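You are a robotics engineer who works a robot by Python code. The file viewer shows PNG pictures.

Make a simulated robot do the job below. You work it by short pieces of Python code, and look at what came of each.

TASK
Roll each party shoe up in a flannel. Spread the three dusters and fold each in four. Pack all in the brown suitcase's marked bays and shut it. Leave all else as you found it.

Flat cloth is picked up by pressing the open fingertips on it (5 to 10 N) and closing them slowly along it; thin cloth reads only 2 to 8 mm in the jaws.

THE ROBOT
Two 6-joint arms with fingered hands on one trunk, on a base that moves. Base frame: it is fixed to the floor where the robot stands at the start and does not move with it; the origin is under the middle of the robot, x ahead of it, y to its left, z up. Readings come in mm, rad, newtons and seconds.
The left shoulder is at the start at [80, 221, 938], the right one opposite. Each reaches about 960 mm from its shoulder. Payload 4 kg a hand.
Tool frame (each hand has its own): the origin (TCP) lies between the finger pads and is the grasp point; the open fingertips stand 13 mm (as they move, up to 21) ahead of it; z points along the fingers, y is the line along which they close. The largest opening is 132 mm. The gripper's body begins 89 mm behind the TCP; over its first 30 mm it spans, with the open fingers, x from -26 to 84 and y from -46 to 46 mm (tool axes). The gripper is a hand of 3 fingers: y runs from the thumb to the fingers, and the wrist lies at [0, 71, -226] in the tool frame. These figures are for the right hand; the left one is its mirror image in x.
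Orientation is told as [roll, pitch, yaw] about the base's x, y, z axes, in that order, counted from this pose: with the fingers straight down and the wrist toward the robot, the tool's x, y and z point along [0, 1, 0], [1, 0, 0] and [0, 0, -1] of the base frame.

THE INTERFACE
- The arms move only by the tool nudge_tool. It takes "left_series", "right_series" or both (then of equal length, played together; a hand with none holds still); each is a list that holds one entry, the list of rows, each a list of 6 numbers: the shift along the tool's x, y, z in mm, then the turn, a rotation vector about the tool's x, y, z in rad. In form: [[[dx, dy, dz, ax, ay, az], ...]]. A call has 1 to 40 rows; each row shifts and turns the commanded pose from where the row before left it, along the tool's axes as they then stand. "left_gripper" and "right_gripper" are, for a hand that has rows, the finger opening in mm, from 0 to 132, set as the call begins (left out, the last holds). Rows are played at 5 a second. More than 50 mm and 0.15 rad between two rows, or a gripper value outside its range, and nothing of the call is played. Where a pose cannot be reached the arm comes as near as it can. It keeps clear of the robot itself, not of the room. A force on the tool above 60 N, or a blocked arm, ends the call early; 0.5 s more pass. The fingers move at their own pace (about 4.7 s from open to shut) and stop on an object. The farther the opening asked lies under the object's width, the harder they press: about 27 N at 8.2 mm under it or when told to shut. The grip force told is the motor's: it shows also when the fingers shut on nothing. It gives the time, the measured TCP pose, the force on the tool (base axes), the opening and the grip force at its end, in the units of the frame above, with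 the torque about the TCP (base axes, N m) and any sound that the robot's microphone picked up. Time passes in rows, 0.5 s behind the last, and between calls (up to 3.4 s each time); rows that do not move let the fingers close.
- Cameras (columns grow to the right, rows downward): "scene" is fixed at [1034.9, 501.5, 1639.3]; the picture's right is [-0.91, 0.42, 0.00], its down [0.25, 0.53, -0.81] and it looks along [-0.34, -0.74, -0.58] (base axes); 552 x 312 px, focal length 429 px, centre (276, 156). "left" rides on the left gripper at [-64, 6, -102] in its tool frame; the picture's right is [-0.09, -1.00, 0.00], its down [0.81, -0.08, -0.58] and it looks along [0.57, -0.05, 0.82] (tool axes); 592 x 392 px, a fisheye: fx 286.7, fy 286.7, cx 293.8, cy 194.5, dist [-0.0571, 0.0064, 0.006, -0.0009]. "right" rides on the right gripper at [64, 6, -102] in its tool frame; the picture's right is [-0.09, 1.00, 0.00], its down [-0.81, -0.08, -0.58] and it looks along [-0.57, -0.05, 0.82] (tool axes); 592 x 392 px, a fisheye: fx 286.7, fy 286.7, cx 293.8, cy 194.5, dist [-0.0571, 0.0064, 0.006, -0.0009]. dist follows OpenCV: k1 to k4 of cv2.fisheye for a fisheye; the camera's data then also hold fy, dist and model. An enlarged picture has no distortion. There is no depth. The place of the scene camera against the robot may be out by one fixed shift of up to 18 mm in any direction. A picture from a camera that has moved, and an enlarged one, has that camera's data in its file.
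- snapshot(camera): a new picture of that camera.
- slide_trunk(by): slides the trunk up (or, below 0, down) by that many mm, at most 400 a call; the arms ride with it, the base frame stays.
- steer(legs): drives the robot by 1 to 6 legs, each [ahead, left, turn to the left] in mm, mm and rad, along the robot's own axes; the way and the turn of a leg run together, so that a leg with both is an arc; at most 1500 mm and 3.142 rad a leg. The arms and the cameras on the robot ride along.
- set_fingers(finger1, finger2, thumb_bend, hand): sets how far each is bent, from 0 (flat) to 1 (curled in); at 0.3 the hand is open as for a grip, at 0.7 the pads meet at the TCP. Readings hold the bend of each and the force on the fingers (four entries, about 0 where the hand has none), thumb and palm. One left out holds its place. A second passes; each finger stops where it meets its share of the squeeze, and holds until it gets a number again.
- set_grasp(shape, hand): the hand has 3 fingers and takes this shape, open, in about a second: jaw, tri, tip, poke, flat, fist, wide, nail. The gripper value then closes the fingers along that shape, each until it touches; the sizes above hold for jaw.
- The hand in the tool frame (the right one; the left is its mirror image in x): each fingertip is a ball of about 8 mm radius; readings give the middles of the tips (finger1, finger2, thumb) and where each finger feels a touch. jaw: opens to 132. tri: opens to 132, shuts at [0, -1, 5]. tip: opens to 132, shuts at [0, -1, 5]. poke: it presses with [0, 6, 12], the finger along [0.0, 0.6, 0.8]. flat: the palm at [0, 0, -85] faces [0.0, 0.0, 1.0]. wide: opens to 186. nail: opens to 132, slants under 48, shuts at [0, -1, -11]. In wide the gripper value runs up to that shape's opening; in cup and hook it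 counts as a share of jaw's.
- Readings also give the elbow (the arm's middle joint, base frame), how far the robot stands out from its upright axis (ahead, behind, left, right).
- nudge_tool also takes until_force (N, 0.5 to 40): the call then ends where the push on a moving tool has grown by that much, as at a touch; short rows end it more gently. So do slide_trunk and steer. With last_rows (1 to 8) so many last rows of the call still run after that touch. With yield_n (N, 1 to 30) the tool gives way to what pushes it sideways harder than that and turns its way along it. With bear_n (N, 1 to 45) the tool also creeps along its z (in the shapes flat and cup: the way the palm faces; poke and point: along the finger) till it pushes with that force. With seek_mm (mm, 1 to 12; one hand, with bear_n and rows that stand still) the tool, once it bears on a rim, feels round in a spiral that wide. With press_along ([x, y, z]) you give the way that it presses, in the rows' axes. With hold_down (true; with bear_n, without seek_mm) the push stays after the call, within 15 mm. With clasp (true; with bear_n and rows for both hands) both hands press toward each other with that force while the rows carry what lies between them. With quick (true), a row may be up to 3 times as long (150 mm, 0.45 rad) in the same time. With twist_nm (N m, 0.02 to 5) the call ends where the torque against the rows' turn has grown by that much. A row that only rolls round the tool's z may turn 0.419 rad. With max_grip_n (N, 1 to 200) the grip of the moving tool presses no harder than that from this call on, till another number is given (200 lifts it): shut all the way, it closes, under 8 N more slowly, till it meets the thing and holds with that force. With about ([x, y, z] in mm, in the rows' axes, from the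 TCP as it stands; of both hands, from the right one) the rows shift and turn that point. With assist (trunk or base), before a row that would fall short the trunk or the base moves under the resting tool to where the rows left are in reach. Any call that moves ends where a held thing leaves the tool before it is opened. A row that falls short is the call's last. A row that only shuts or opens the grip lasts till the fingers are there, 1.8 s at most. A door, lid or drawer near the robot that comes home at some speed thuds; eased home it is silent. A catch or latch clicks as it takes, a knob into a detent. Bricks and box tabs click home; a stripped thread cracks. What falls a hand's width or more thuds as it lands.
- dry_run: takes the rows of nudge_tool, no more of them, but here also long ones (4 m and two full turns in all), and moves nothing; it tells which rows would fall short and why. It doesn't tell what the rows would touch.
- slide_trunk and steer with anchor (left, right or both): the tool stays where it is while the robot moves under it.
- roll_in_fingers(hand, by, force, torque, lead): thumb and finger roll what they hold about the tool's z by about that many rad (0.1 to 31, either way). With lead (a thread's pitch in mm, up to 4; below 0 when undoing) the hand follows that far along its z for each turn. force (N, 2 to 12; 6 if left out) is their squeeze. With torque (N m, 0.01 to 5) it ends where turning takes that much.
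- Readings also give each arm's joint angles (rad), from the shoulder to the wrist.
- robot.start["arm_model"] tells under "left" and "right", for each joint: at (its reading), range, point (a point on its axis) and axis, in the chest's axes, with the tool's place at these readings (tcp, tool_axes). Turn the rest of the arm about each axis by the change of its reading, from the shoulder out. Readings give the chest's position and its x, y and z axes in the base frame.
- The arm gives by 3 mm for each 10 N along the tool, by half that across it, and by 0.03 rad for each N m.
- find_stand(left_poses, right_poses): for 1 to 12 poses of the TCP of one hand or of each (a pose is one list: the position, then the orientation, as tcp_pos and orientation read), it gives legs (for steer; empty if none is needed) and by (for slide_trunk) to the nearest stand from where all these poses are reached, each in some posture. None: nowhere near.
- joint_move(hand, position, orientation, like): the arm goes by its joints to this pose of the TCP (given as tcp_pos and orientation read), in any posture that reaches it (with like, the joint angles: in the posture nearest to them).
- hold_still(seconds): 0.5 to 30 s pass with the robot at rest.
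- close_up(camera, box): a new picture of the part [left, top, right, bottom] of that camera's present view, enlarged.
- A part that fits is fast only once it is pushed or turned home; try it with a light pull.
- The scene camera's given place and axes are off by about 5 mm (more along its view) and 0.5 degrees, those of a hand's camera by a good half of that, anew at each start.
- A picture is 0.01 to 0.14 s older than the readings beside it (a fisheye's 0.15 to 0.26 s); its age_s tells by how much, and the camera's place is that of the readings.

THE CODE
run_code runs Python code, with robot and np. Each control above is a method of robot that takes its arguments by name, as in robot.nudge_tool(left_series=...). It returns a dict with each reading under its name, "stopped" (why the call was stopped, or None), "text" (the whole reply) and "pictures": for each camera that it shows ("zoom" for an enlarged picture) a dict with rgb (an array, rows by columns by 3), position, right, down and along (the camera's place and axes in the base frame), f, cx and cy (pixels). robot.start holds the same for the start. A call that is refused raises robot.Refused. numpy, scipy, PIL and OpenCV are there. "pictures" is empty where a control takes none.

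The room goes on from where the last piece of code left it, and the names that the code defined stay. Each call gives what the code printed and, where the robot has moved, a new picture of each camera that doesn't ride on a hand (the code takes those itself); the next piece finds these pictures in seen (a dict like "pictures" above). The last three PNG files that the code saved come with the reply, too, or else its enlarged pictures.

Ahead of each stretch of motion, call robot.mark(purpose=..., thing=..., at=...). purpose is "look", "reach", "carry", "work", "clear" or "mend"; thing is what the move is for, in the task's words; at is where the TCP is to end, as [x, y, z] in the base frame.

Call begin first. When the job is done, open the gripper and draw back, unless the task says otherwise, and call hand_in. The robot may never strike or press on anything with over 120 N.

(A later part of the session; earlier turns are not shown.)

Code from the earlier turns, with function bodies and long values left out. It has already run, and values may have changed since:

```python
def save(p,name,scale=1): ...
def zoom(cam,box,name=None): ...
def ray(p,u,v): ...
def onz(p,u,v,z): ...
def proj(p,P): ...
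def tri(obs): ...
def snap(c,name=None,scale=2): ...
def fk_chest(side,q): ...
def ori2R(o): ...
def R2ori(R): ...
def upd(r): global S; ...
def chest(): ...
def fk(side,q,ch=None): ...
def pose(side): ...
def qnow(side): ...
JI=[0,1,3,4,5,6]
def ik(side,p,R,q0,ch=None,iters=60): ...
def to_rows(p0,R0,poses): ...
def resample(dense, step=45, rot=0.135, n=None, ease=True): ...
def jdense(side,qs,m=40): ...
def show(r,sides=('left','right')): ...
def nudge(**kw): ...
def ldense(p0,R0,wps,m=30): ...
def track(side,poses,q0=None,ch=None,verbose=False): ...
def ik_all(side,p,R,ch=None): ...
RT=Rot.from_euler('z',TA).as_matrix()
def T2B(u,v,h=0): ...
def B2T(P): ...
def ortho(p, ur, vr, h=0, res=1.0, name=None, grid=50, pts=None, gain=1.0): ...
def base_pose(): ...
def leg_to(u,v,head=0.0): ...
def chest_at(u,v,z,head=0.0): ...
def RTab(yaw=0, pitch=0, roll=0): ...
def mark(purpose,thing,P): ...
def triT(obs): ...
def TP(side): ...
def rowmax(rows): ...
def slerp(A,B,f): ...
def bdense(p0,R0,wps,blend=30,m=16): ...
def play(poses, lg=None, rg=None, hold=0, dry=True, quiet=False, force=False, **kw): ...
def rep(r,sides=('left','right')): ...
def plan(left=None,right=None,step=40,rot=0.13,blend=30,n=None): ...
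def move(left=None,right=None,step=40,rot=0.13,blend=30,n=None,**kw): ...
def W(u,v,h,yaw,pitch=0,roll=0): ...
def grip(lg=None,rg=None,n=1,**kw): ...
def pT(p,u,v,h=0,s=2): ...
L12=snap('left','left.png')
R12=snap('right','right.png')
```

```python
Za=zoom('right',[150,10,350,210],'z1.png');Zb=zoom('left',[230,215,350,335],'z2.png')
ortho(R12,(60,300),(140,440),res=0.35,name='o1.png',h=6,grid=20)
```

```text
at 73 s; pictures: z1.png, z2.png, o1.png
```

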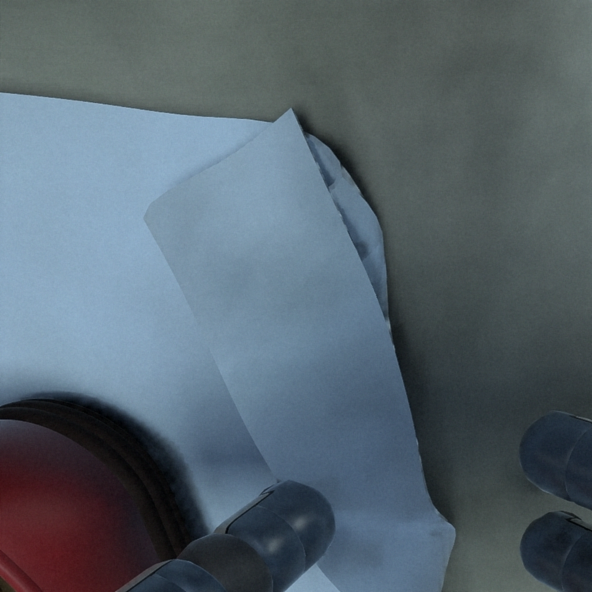

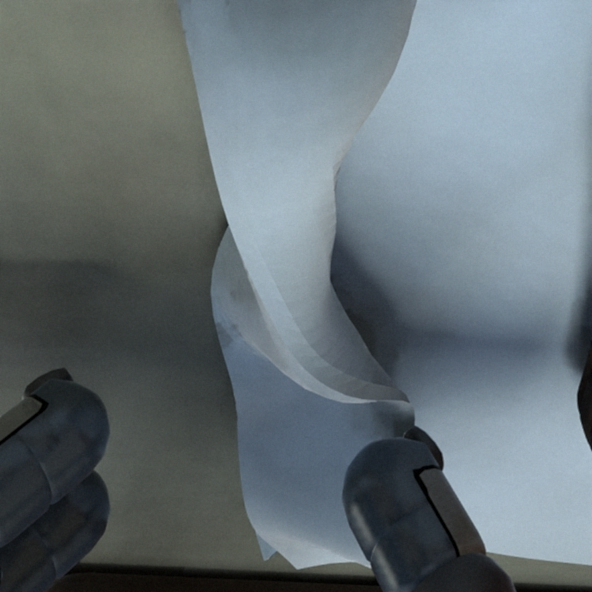

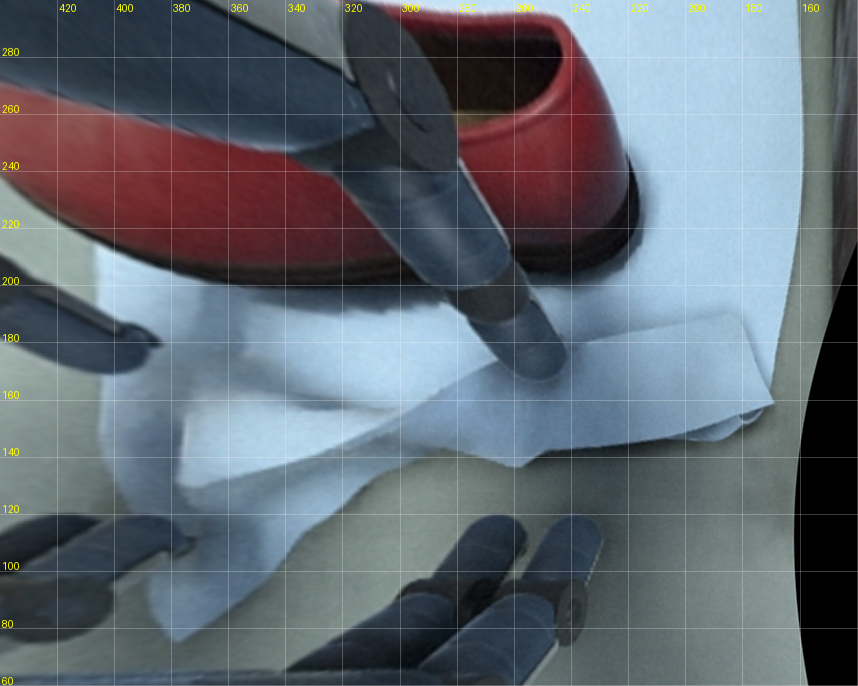

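```python
mark('mend','blue flannel, near flap',T2B(60,245,19))
r=move(left=[W(125,372,36,-np.pi,-0.2),W(119,372,23,-np.pi,-0.3)],right=[W(148,248,42,np.pi,-0.2),W(154,248,23,np.pi,-0.3)],step=10,lg=12,rg=12,n=7)
r=grip(lg=12,rg=12,n=4,bear_n=3)
L12=snap('left','left.png');R12=snap('right','right.png')
```

```text
t 74.9 stopped: None
  left T [119.8 371.7  23.8] yaw,pitch,roll [ 3.14 -0.3  -0.  ] F_T [ 1.2 -1.6 -0.8] w 12.4 gf 0.1 ff [0.0, 0.0, 0.0, 0.0, 0.0] q [-0.61 -0.34  2.06 -0.65 -0.92 -2.35]
  right T [154.4 248.5  22.8] yaw,pitch,roll [ 3.14 -0.29 -0.  ] F_T [-0.1  0.4  0.5] w 11.2 gf 0.1 ff [0.0, 0.1, 0.0, 0.1, 0.0] q [-0.61 -0.22  1.96 -0.63 -0.96 -2.38]
t 76.1 stopped: None
  left T [121.2 372.   18.4] yaw,pitch,roll [ 3.14 -0.3  -0.  ] F_T [ 0.3 -1.8 -0.1] w 12.4 gf 0.1 ff [0.0, 0.1, 0.0, 0.1, 0.0] q [-0.61 -0.34  2.04 -0.65 -0.91 -2.35]
  right T [155.3 248.1  19.2] yaw,pitch,roll [ 3.14 -0.29 -0.  ] F_T [-0.7  0.6  1.3] w 11.6 gf 0.0 ff [0.0, 0.0, 0.1, 0.1, 0.0] q [-0.61 -0.22  1.95 -0.63 -0.95 -2.37]
  > left_mean force: [0.38, -1.69, -0.88]
  > right_mean force: [-0.22, 0.45, 0.83]
at 76 s; pictures: scene, left.png, right.png
```

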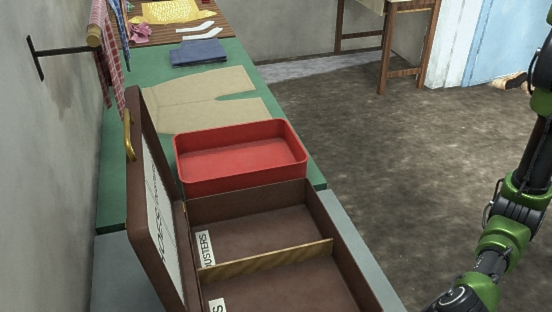

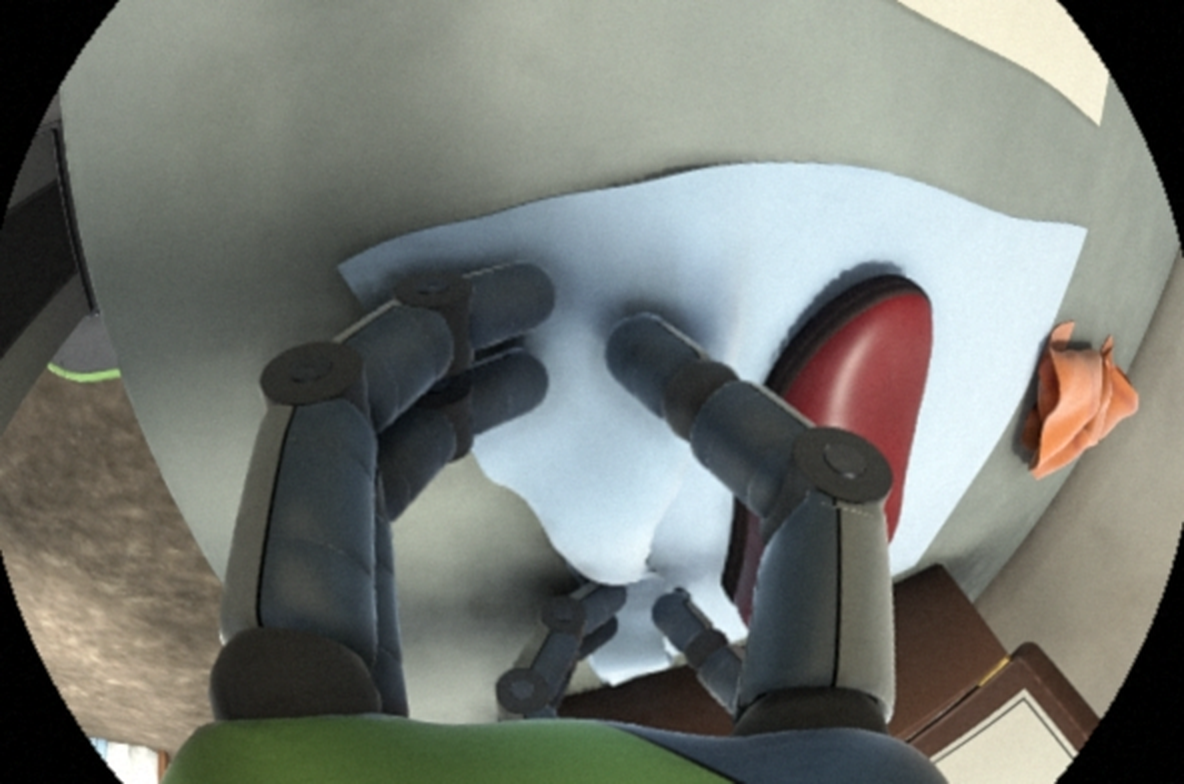

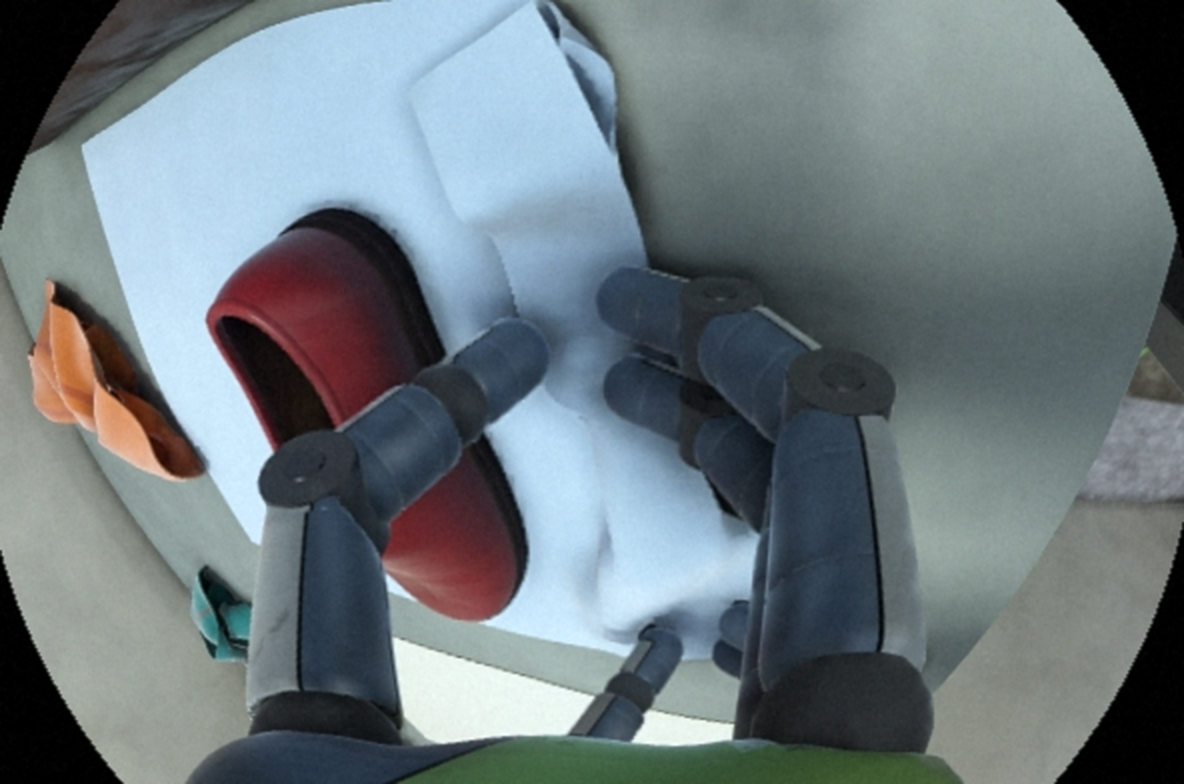

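```python
def slide(left=None,right=None,n=8,**kw):
    # left/right: shift in table axes
    a={}
    for s,d in (('left',left),('right',right)):
        if d is None: continue
        R=pose(s)[1]; dd=R.T@(RT@np.array(d,float))/n
        a[s+'_series']=[[[float(x) for x in dd]+[0.,0.,0.]]*n]
    r=nudge(**a,**kw); rep(r,[s for s,d in (('left',left),('right',right)) if d is not None]); return r
r=slide(left=(-22,18,0),right=(-65,-4,0),n=9,bear_n=2.5)
L12=snap('left','left.png');R12=snap('right','right.png')
```

```text
t 78.5 stopped: None
  left T [101.1 389.   17.9] yaw,pitch,roll [ 3.14 -0.3  -0.  ] F_T [ 2.3 -3.2  6. ] w 12.4 gf 0.1 ff [0.0, 0.1, 0.0, 0.0, 0.0] q [-0.6  -0.41  2.09 -0.65 -0.88 -2.34]
  right T [ 93.7 245.1  17.2] yaw,pitch,roll [ 3.14 -0.3   0.  ] F_T [ 3.2  1.6 10.5] w 13.4 gf 0.0 ff [0.1, 0.0, 0.1, 0.0, 0.1] q [-0.74 -0.36  2.06 -0.74 -1.   -2.22]
at 79 s; pictures: scene, left.png, right.png
```

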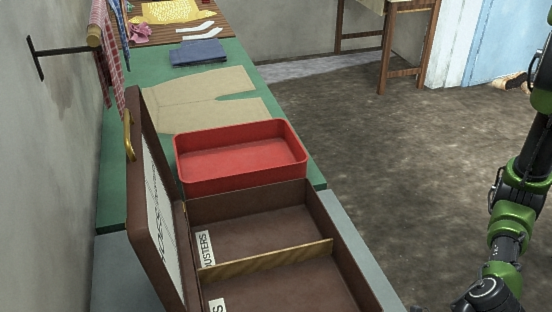

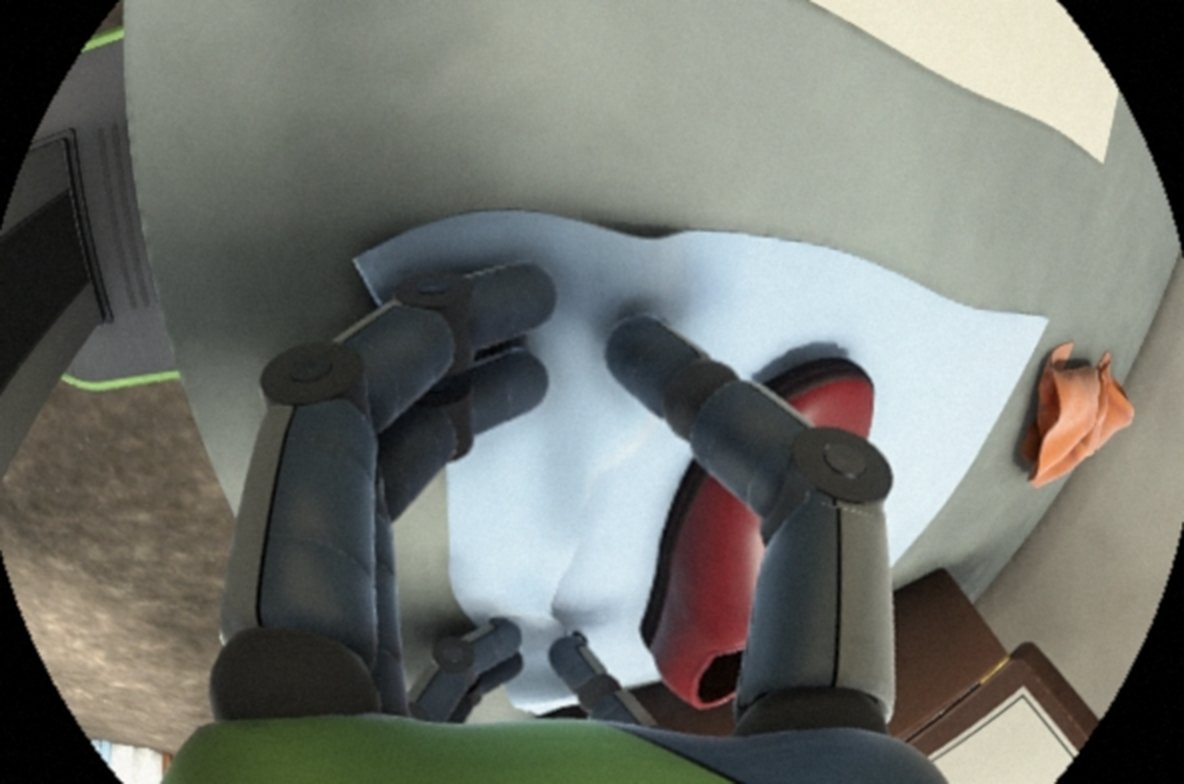

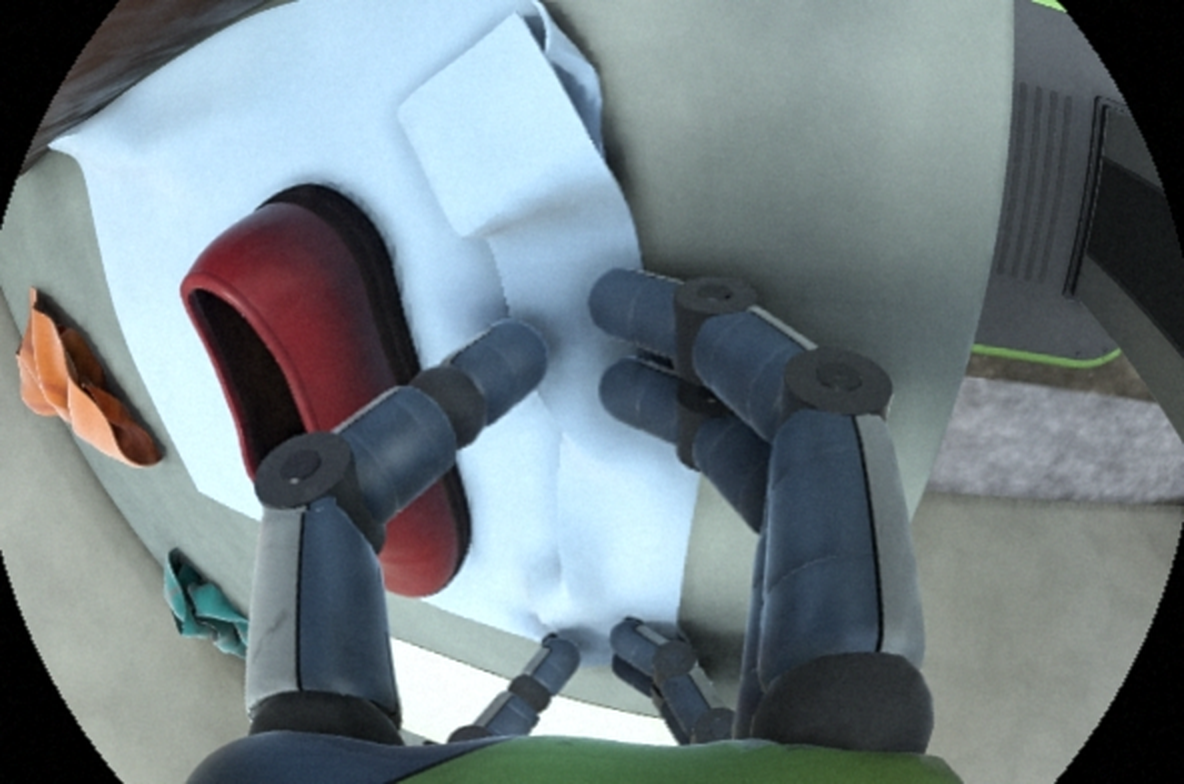

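```python
print('far-left corner',pT(L12,1048,318,1),pT(R12,200,492,1),'far-right',pT(R12,52,147,3),'toe',pT(L12,835,358,10),'heel',pT(R12,312,183,3),'near-left',pT(L12,353,259,1))
mark('mend','blue flannel, far flap',T2B(300,335,60))
r=move(left=[W(105,395,75,-np.pi,-0.2),W(200,385,100,-np.pi,-0.1),W(300,350,75,-np.pi,0)],step=35)
L12=snap('left','left.png')
ortho(L12,(0,450),(120,480),res=0.5,name='o1.png',h=2,grid=20)
```

```text
far-left corner [356.  381.5   1. ] [368.2 375.8   1. ] far-right [364.8 147.2   3. ] toe [182.7 376.8  10. ] heel [170.6 204.    3. ] near-left [ 54.  408.7   1. ]
t 81.0 stopped: None
  left T [299.9 351.1  70.6] yaw,pitch,roll [-3.14  0.01  0.  ] F_T [ 0.  -0.8 -0.8] w 13.3 gf 0.0 ff [0.1, 0.0, 0.0, 0.0, 0.0] q [-0.36  0.3   1.59 -0.24 -1.24 -2.78]
at 81 s; pictures: scene, left.png, o1.png
```

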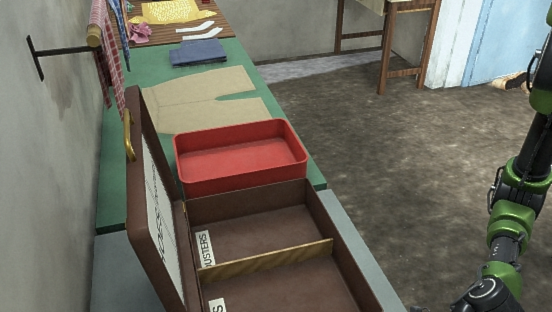

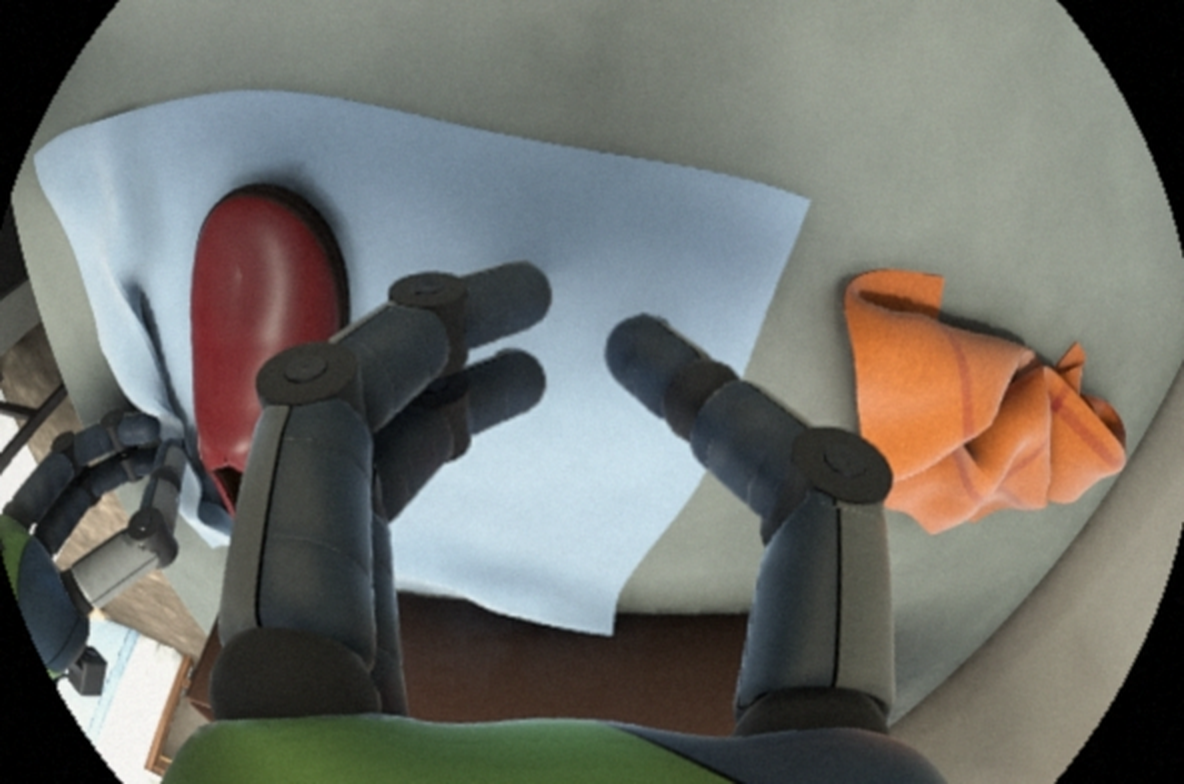

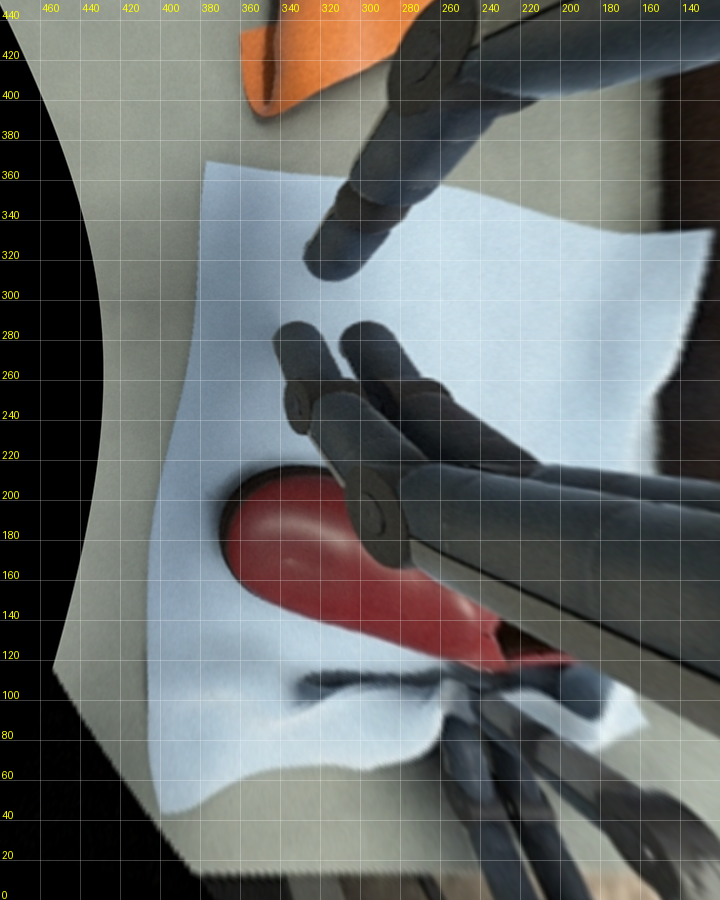

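```python
r=move(left=[W(300,275,45,-np.pi),W(300,265,17,-np.pi)],step=18)
r=slide(right=(0,0,2.0),n=1)
r=grip(lg=13,n=5,bear_n=10)
r=slide(left=(30,34,0),n=6,bear_n=10)
rep(r,['right'])
L12=snap('left','left.png');R12=snap('right','right.png')
```

```text
t 83.1 stopped: None
  left T [300.5 264.6  17.1] yaw,pitch,roll [-3.14 -0.   -0.  ] F_T [ 0.7 -0.7 -0.7] w 13.3 gf 0.1 ff [0.1, 0.1, 0.1, 0.0, 0.0] q [-0.51  0.38  1.32 -0.36 -1.09 -2.56]
t 83.5 stopped: None
  right T [ 92.5 243.9  15.8] yaw,pitch,roll [ 3.14 -0.29  0.  ] F_T [0.9 0.4 3.3] w 8.2 gf 0.0 ff [0.0, 0.0, 0.0, 0.0, 0.1] q [-0.74 -0.36  2.06 -0.74 -1.   -2.22]
t 84.7 stopped: None
  left T [301.2 264.4  14.3] yaw,pitch,roll [-3.14 -0.01 -0.  ] F_T [-0.8 -0.  11.2] w 13.6 gf 0.1 ff [0.0, 0.0, 0.0, 0.1, 0.0] q [-0.51  0.38  1.3  -0.37 -1.08 -2.56]
  > left_mean force: [-0.34, -0.52, 7.75]
  > right_mean force: [0.62, 0.41, 3.01]
t 86.5 stopped: None
  left T [330.7 298.   15.1] yaw,pitch,roll [-3.14 -0.   -0.  ] F_T [-1.6 -2.1  7.7] w 11.2 gf 0.1 ff [0.1, 0.0, 0.0, 0.0, 0.0] q [-0.43  0.42  1.25 -0.31 -1.04 -2.64]
t 86.5 stopped: None
  right T [ 92.2 243.5  15.5] yaw,pitch,roll [ 3.14 -0.29 -0.  ] F_T [0.3 0.6 2.3] w 8.5 gf 0.8 ff [0.0, 0.0, 0.1, 0.1, 0.0] q [-0.74 -0.36  2.06 -0.74 -1.   -2.22]
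at 87 s; pictures: scene, left.png, right.png
```

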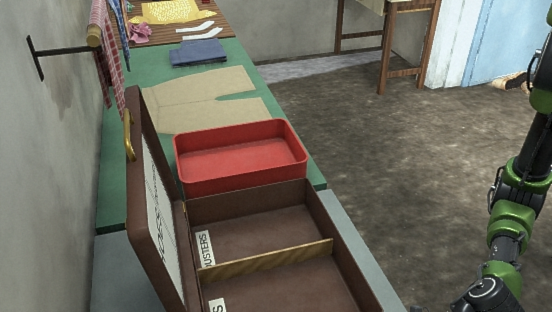

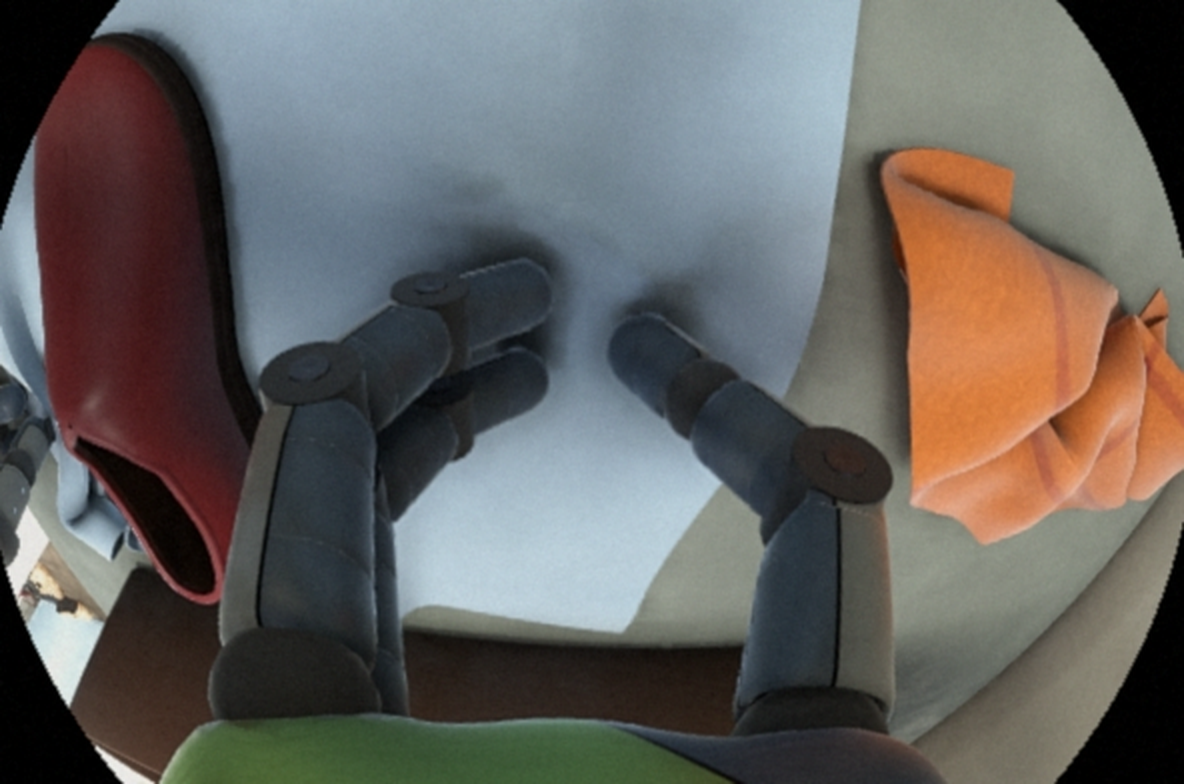

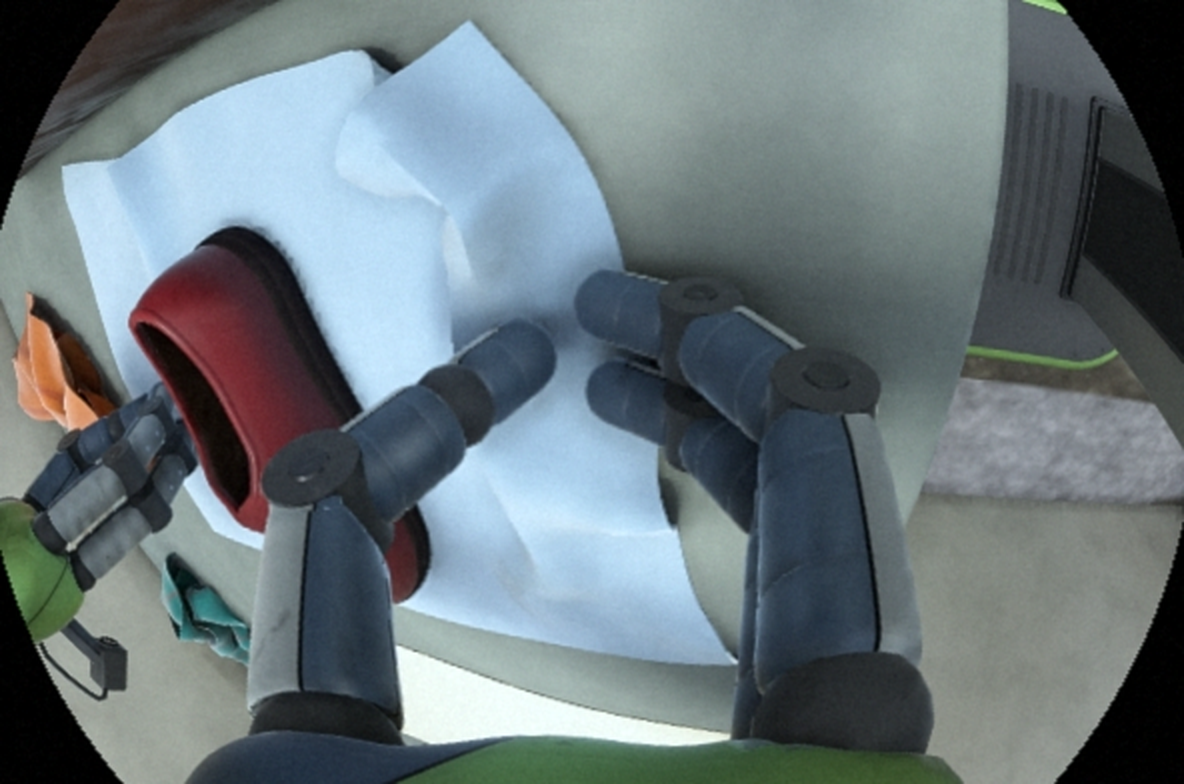

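```python
r=slide(right=(-36,2,0),n=6,bear_n=3)
rep(r,['left'])
R12=snap('right','right.png')
ortho(R12,(0,420),(120,480),res=0.5,name='o1.png',h=2,grid=20)
```

```text
t 87.8 stopped: stopped in row 4 (right hand): the held thing left the tool; the commanded pose is now the measured one
  right T [ 82.7 244.1  16.9] yaw,pitch,roll [ 3.14 -0.29 -0.  ] F_T [-0.1  0.4  6.3] w 13.9 gf 0.0 ff [0.1, 0.0, 0.0, 0.0, 0.1] q [-0.77 -0.38  2.07 -0.76 -1.02 -2.19]
  > stopped in row 4 (right hand): the held thing left the tool; the commanded pose is now the measured one
t 87.8 stopped: stopped in row 4 (right hand): the held thing left the tool; the commanded pose is now the measured one
  left T [331.  298.3  15.2] yaw,pitch,roll [-3.14 -0.01 -0.  ] F_T [ 0.4 -1.1  1.2] w 13.1 gf 0.0 ff [0.0, 0.0, 0.0, 0.0, 0.1] q [-0.43  0.42  1.26 -0.32 -1.04 -2.64]
  > stopped in row 4 (right hand): the held thing left the tool; the commanded pose is now the measured one
at 88 s; pictures: scene, right.png, o1.png
```

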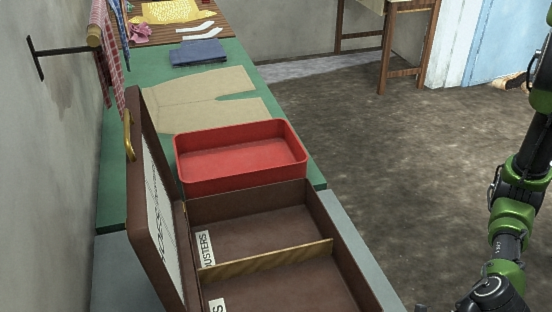

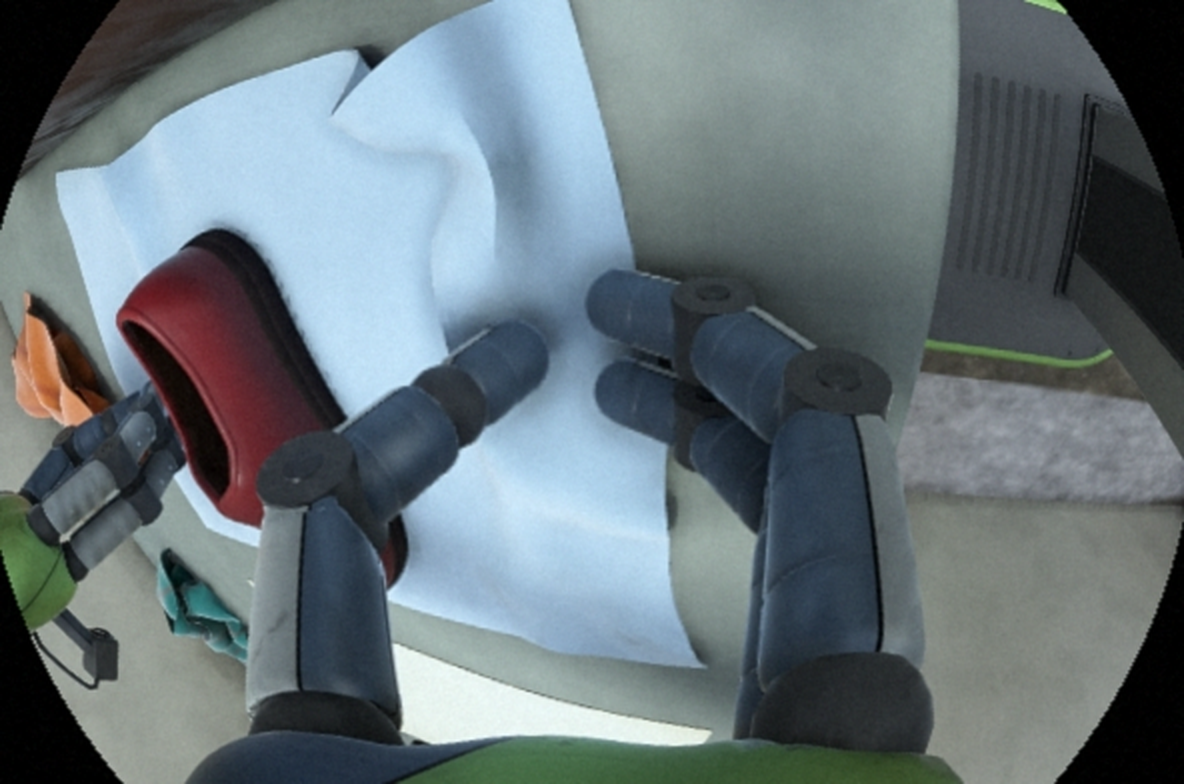

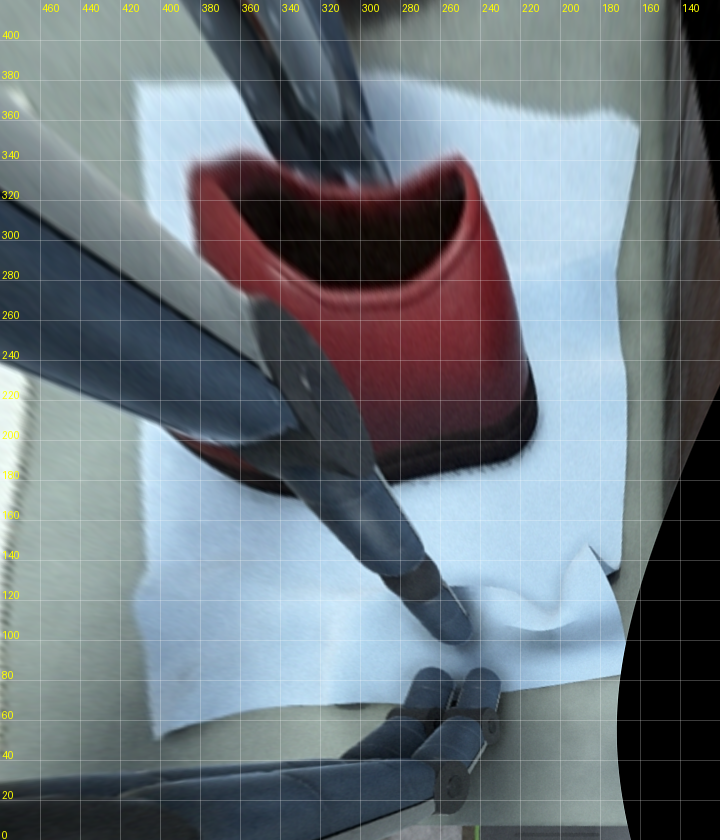

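```python
r=slide(left=(0,0,0),right=(-30,0,0),n=6,bear_n=5)
R12=snap('right','right.png')
ortho(R12,(0,420),(120,480),res=0.5,name='o1.png',h=2,grid=20)
```

```text
t 89.6 stopped: None
  left T [331.5 298.   14.7] yaw,pitch,roll [-3.14 -0.   -0.  ] F_T [-0.9 -0.7  4.6] w 14.5 gf 0.1 ff [0.1, 0.0, 0.0, 0.0, 0.0] q [-0.43  0.42  1.25 -0.32 -1.04 -2.64]
  right T [ 54.6 245.1  16.8] yaw,pitch,roll [ 3.14 -0.3   0.  ] F_T [4.7 0.8 9.7] w 11.6 gf 0.0 ff [0.0, 0.1, 0.0, 0.1, 0.1] q [-0.86 -0.43  2.11 -0.82 -1.06 -2.09]
at 90 s; pictures: scene, right.png, o1.png
```

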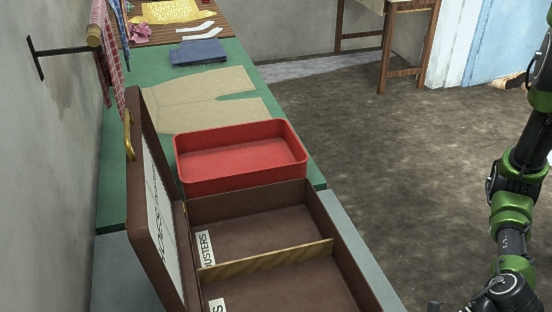

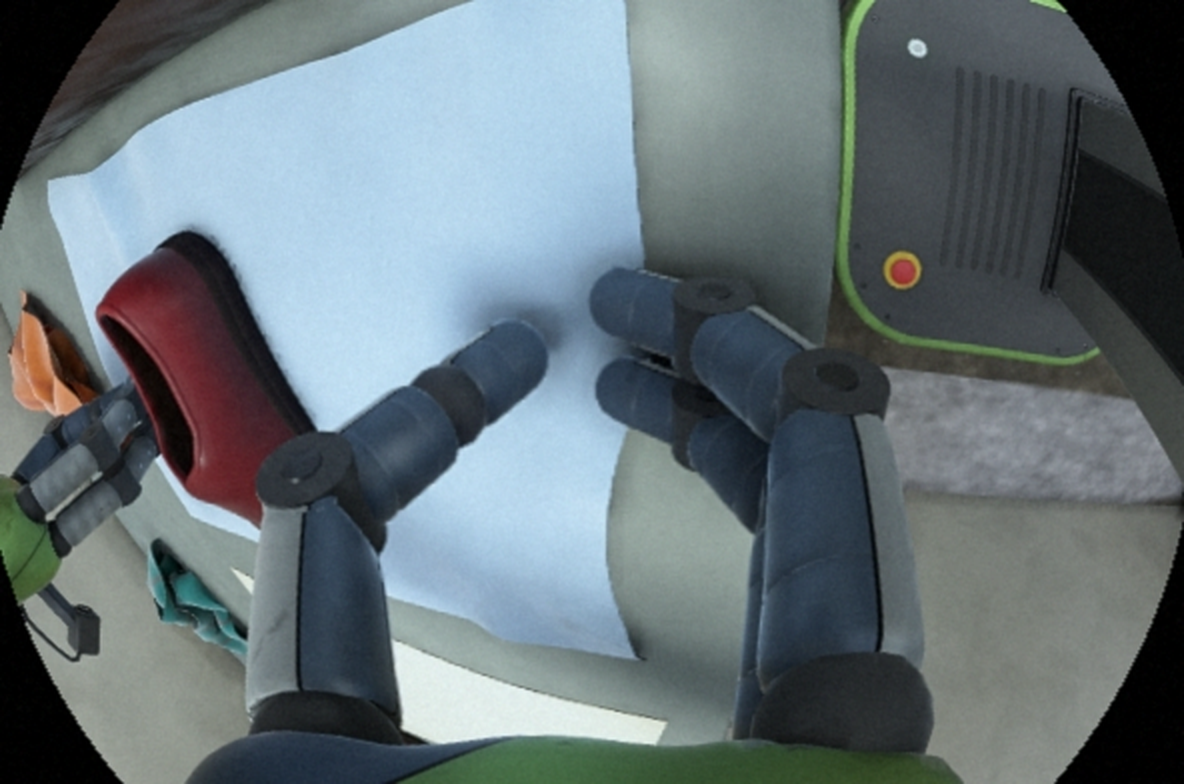

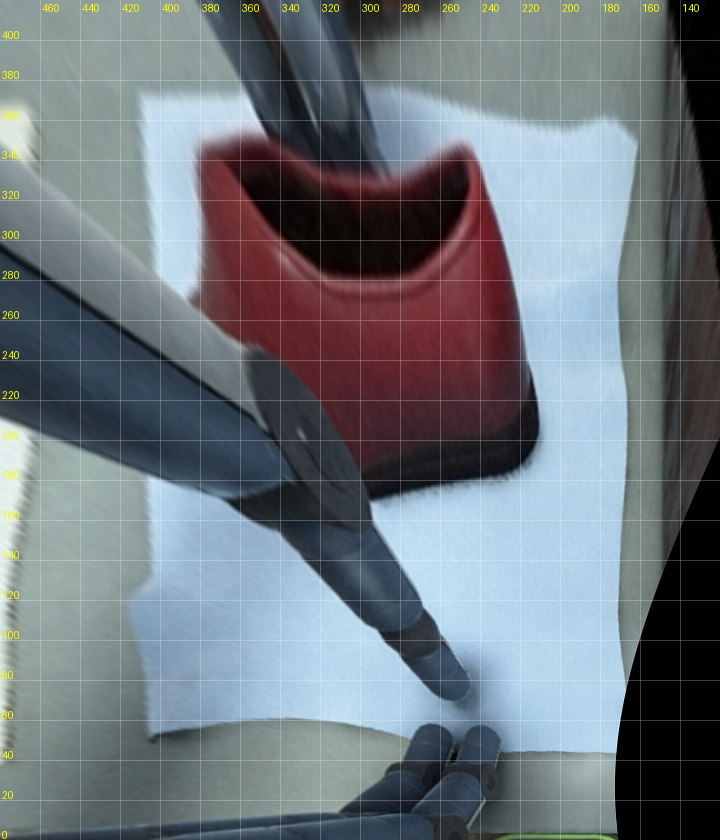

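```python
QB=[-0.2,0.0,0,2.0,0.7,-1.7,2.2]
for side,sg,v in (('left',1,375),('right',-1,205)):
    for (u,h,p) in [(55,15,0),(55,70,0),(110,110,0.1),(190,125,0.35),(245,55,0.6),(245,55,0.9),(375,15,0),(250,120,-0.5),(160,40,-0.9)]:
        q,e=ik(side,*W(u,v,h,sg*np.pi/2,p),QB); print(side,(u,h,p),q[JI].round(2),round(e,1))
```

```text
left (55, 15, 0) [-0.26 -0.24  2.04  0.67 -1.59  1.92] 0.0
left (55, 70, 0) [-0.26 -0.21  2.18  0.68 -1.72  2.02] 0.0
left (110, 110, 0.1) [-0.2   0.03  2.06  0.75 -1.91  2.14] 0.0
left (190, 125, 0.35) [-0.15  0.37  1.61  0.85 -2.01  2.22] 6.9
left (245, 55, 0.6) [-0.12  0.68  0.82  0.81 -1.88  2.02] 0.0
left (245, 55, 0.9) [-0.11  0.84  0.43  0.83 -1.94  2.05] 33.1
left (375, 15, 0) [-0.12  0.69  0.8   0.7  -1.43  1.61] 0.0
left (250, 120, -0.5) [-0.2   0.04  2.    0.6  -1.44  1.69] 0.0
left (160, 40, -0.9) [-0.34 -0.43  2.01  0.7  -0.69  1.22] 0.0
right (55, 15, 0) [-0.2  -0.25  2.05  0.68 -1.62  1.87] 0.0
right (55, 70, 0) [-0.2  -0.22  2.19  0.7  -1.75  1.98] 0.0
right (110, 110, 0.1) [-0.16  0.02  2.07  0.76 -1.94  2.11] 0.0
right (190, 125, 0.35) [-0.11  0.36  1.62  0.85 -2.01  2.2 ] 16.1
right (245, 55, 0.6) [-0.09  0.67  0.84  0.81 -1.91  2.01] 0.0
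right (245, 55, 0.9) [-0.09  0.84  0.43  0.82 -1.96  2.03] 31.5
right (375, 15, 0) [-0.09  0.68  0.82  0.7  -1.45  1.6 ] 0.0
right (250, 120, -0.5) [-0.15  0.03  2.01  0.62 -1.46  1.66] 0.0
right (160, 40, -0.9) [-0.27 -0.44  2.02  0.76 -0.73  1.14] 0.0
at 90 s; pictures: none, as the robot has not moved
```

```python
def tipmin(P,open_=30):
    return min(min(B2T(p+R@np.array(t))[2] for t in ([0,open_/2+16,13],[0,-open_/2-16,13])) for p,R in P)
def jpath(side,qs,pre=None):
    # pre: cartesian waypoints first, then joint waypoints
    out=[]; q0=qnow(side)
    if pre:
        out=bdense(*pose(side),pre); q0=track(side,out[::4]+[out[-1]])[0][-1]
    Q=[q0]+[np.array(q,float) for q in qs]
    for a,b in zip(Q[:-1],Q[1:]):
        for f in np.linspace(0,1,31)[(1 if out else 0):]: out.append(fk(side,a+(b-a)*f)[:2])
    return out
qLe=ik('left',*W(62,380,75,np.pi/2),QB)[0]; qRe=ik('right',*W(62,202,75,-np.pi/2),QB)[0]
dL=jpath('left',[[-0.05,0.0,0,2.05,0.1,-1.5,-1.3],[-0.1,-0.15,0,2.1,0.4,-1.65,0.5],qLe],pre=[W(315,315,90,-3.1)])
dR=jpath('right',[[-0.05,-0.15,0,2.25,-0.1,-1.55,-1.3],[-0.05,-0.2,0,2.15,0.4,-1.65,0.5],qRe],pre=[W(60,235,90,3.1,-0.3)])
print(len(resample(dL,48,0.147)),len(resample(dR,48,0.147)))
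P={'left':resample(dL,48,0.147,n=40),'right':resample(dR,48,0.147,n=40)}
for a,b in list(zip(P['left'],P['right']))[::3]: print(B2T(a[0]).round(),B2T(b[0]).round())
a={s+'_series':[to_rows(*pose(s),P[s])] for s in P}; print([rowmax(v[0]) for v in a.values()])
print(robot.dry_run(**a)['text'])
```

```text
37 37
[327. 303.  36.] [ 56. 242.  39.]
[303. 320.  88.] [ 72. 236.  88.]
[287. 330.  93.] [ 98. 235.  94.]
[276. 343. 109.] [134. 224. 109.]
[267. 362. 133.] [174. 198. 132.]
[259. 385. 158.] [209. 167. 157.]
[264. 384. 161.] [222. 174. 161.]
[264. 392. 155.] [229. 170. 156.]
[255. 407. 138.] [229. 160. 141.]
[233. 422. 114.] [217. 150. 118.]
[204. 425.  94.] [194. 150.  96.]
[163. 416.  80.] [157. 161.  81.]
[111. 399.  73.] [108. 181.  73.]
[ 62. 380.  75.] [ 62. 202.  75.]
[(np.float64(43.972929413019116), np.float64(0.13466681978278247)), (np.float64(44.07265261772244), np.float64(0.1349718748492745))]
every row is in reach
left fingertips at the last pose, as now bent (base frame): [[640.0, 380.0, 847.0], [616.0, 384.0, 847.0], [624.0, 351.0, 848.0]]
right fingertips at the last pose, as now bent (base frame): [[609.0, 177.0, 846.0], [586.0, 181.0, 846.0], [601.0, 205.0, 847.0]]
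at 90 s; pictures: scene
```

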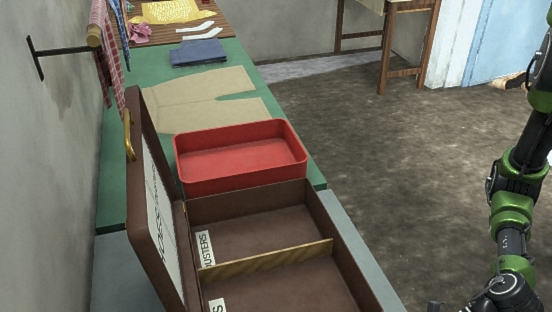

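```python
def hand_pts(side,w):
    sx=1 if side=='right' else -1; y=w/2+8; pts=[]
    yk=max(50+0.15*w,y)
    for x in (-12,12):
        pts+= [(x,y,5,8),(x,(y+yk)/2+3,-17,9),(x,yk,-40,12),(x,(yk+38)/2,-65,11)]
    pts+=[(0,-y,4,8),(0,-(y+yk)/2-3,-17,9),(0,-yk,-40,12),(0,-(yk+38)/2,-65,11)]
    for yy in (-26,0,26): pts+=[(0,yy,-112,25)]
    pts+=[(sx*64,6,-108,20),(sx*45,6,-125,20),(0,20,-150,45),(0,50,-195,48),(0,71,-226,58)]
    return np.array(pts,float)
BOX={'wallL':((100,442),(136,144),(0,104)),'wallR':((100,442),(-318,-310),(0,104)),'wallF':((98,106),(-318,144),(0,104)),'wallB':((435,443),(-318,144),(0,104)),
     'div':((100,440),(-108,-98),(0,72)),'lid':((435,560),(-318,144),(100,460)),'wall':((695,800),(-2000,2000),(-800,2000)),'wallS':((-2000,800),(995,1100),(-800,2000))}
def clear(side,poses,w=30,skip=()):
    H=hand_pts(side,w); best={}
    for i,(p,R) in enumerate(poses):
        X=B2T(p+H[:,:3]@R.T)
        for k,b in BOX.items():
            if k in skip: continue
            b=np.array(b,float); d=np.linalg.norm(np.maximum(np.maximum(b[:,0]-X,X-b[:,1]),0),axis=1)-H[:,3]
            if k not in best or d.min()<best[k][0]: best[k]=(round(float(d.min()),1),i)
    return {k:v for k,v in best.items() if v[0]<25}
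qRe=ik('right',*W(70,200,150,-np.pi/2),QB)[0]; qLe=ik('left',*W(70,385,120,np.pi/2),QB)[0]
dL=jpath('left',[[-0.05,0.0,0,2.1,0.1,-1.5,-1.3],[-0.1,-0.1,0,2.15,0.4,-1.65,0.5],qLe],pre=[W(315,315,90,-3.1)])
dR=jpath('right',[[-0.05,-0.1,0,2.32,-0.1,-1.55,-1.3],[-0.07,-0.1,0,2.28,0.4,-1.7,0.5],qRe],pre=[W(60,235,120,3.1,-0.3)])
dL+=bdense(*dL[-1],[W(60,380,75,np.pi/2)])[1:]; dR+=bdense(*dR[-1],[W(56,202,75,-np.pi/2)])[1:]
print(len(resample(dL,48,0.147)),len(resample(dR,48,0.147)))
P={'left':resample(dL,48,0.147,n=40),'right':resample(dR,48,0.147,n=40)}
print(clear('right',P['right']),clear('left',P['left']),qRe)
a={s+'_series':[to_rows(*pose(s),P[s])] for s in P}; print([rowmax(v[0]) for v in a.values()])
print(robot.dry_run(**a)['text'])
```

```text
39 40
{'wallL': (22.0, 39), 'wallF': (20.1, 39)} {} [-0.174 -0.082  0.     2.316  0.756 -1.966  2.146]
[(np.float64(45.55182647814697), np.float64(0.13950230847350117)), (np.float64(47.63593666264179), np.float64(0.1458837700880768))]
every row is in reach
left fingertips at the last pose, as now bent (base frame): [[638.0, 381.0, 847.0], [614.0, 384.0, 847.0], [622.0, 352.0, 848.0]]
right fingertips at the last pose, as now bent (base frame): [[603.0, 178.0, 846.0], [579.0, 181.0, 846.0], [595.0, 206.0, 847.0]]
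at 90 s; pictures: scene
```

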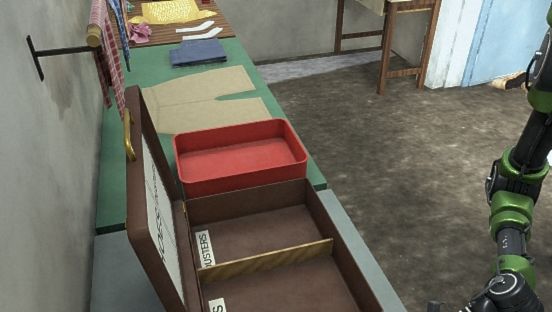

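```python
mark('reach','blue flannel, near edge',T2B(60,380,75))
r=play(P,lg=30,rg=30)
L13=snap('left','left.png');R13=snap('right','right.png')
ortho(L13,(0,300),(280,480),res=0.4,name='o1.png',h=2,grid=20)
```

```text
t 98.6 stopped: None
  left T [ 59.4 380.6  72.1] yaw,pitch,roll [ 1.57  0.   -0.  ] F_T [ 0.3  0.2 -0.5] w 29.8 gf 0.0 ff [0.0, 0.0, 0.0, 0.0, 0.1] q [-0.23 -0.2   2.18  0.69 -1.74  2.01]
  right T [ 55.  202.   71.2] yaw,pitch,roll [-1.57  0.01 -0.  ] F_T [-0.1  0.2  0.2] w 31.3 gf 0.0 ff [0.0, 0.1, 0.0, 0.1, 0.0] q [-0.19 -0.22  2.2   0.7  -1.77  1.98]
at 99 s; pictures: scene, left.png, right.png, o1.png
```

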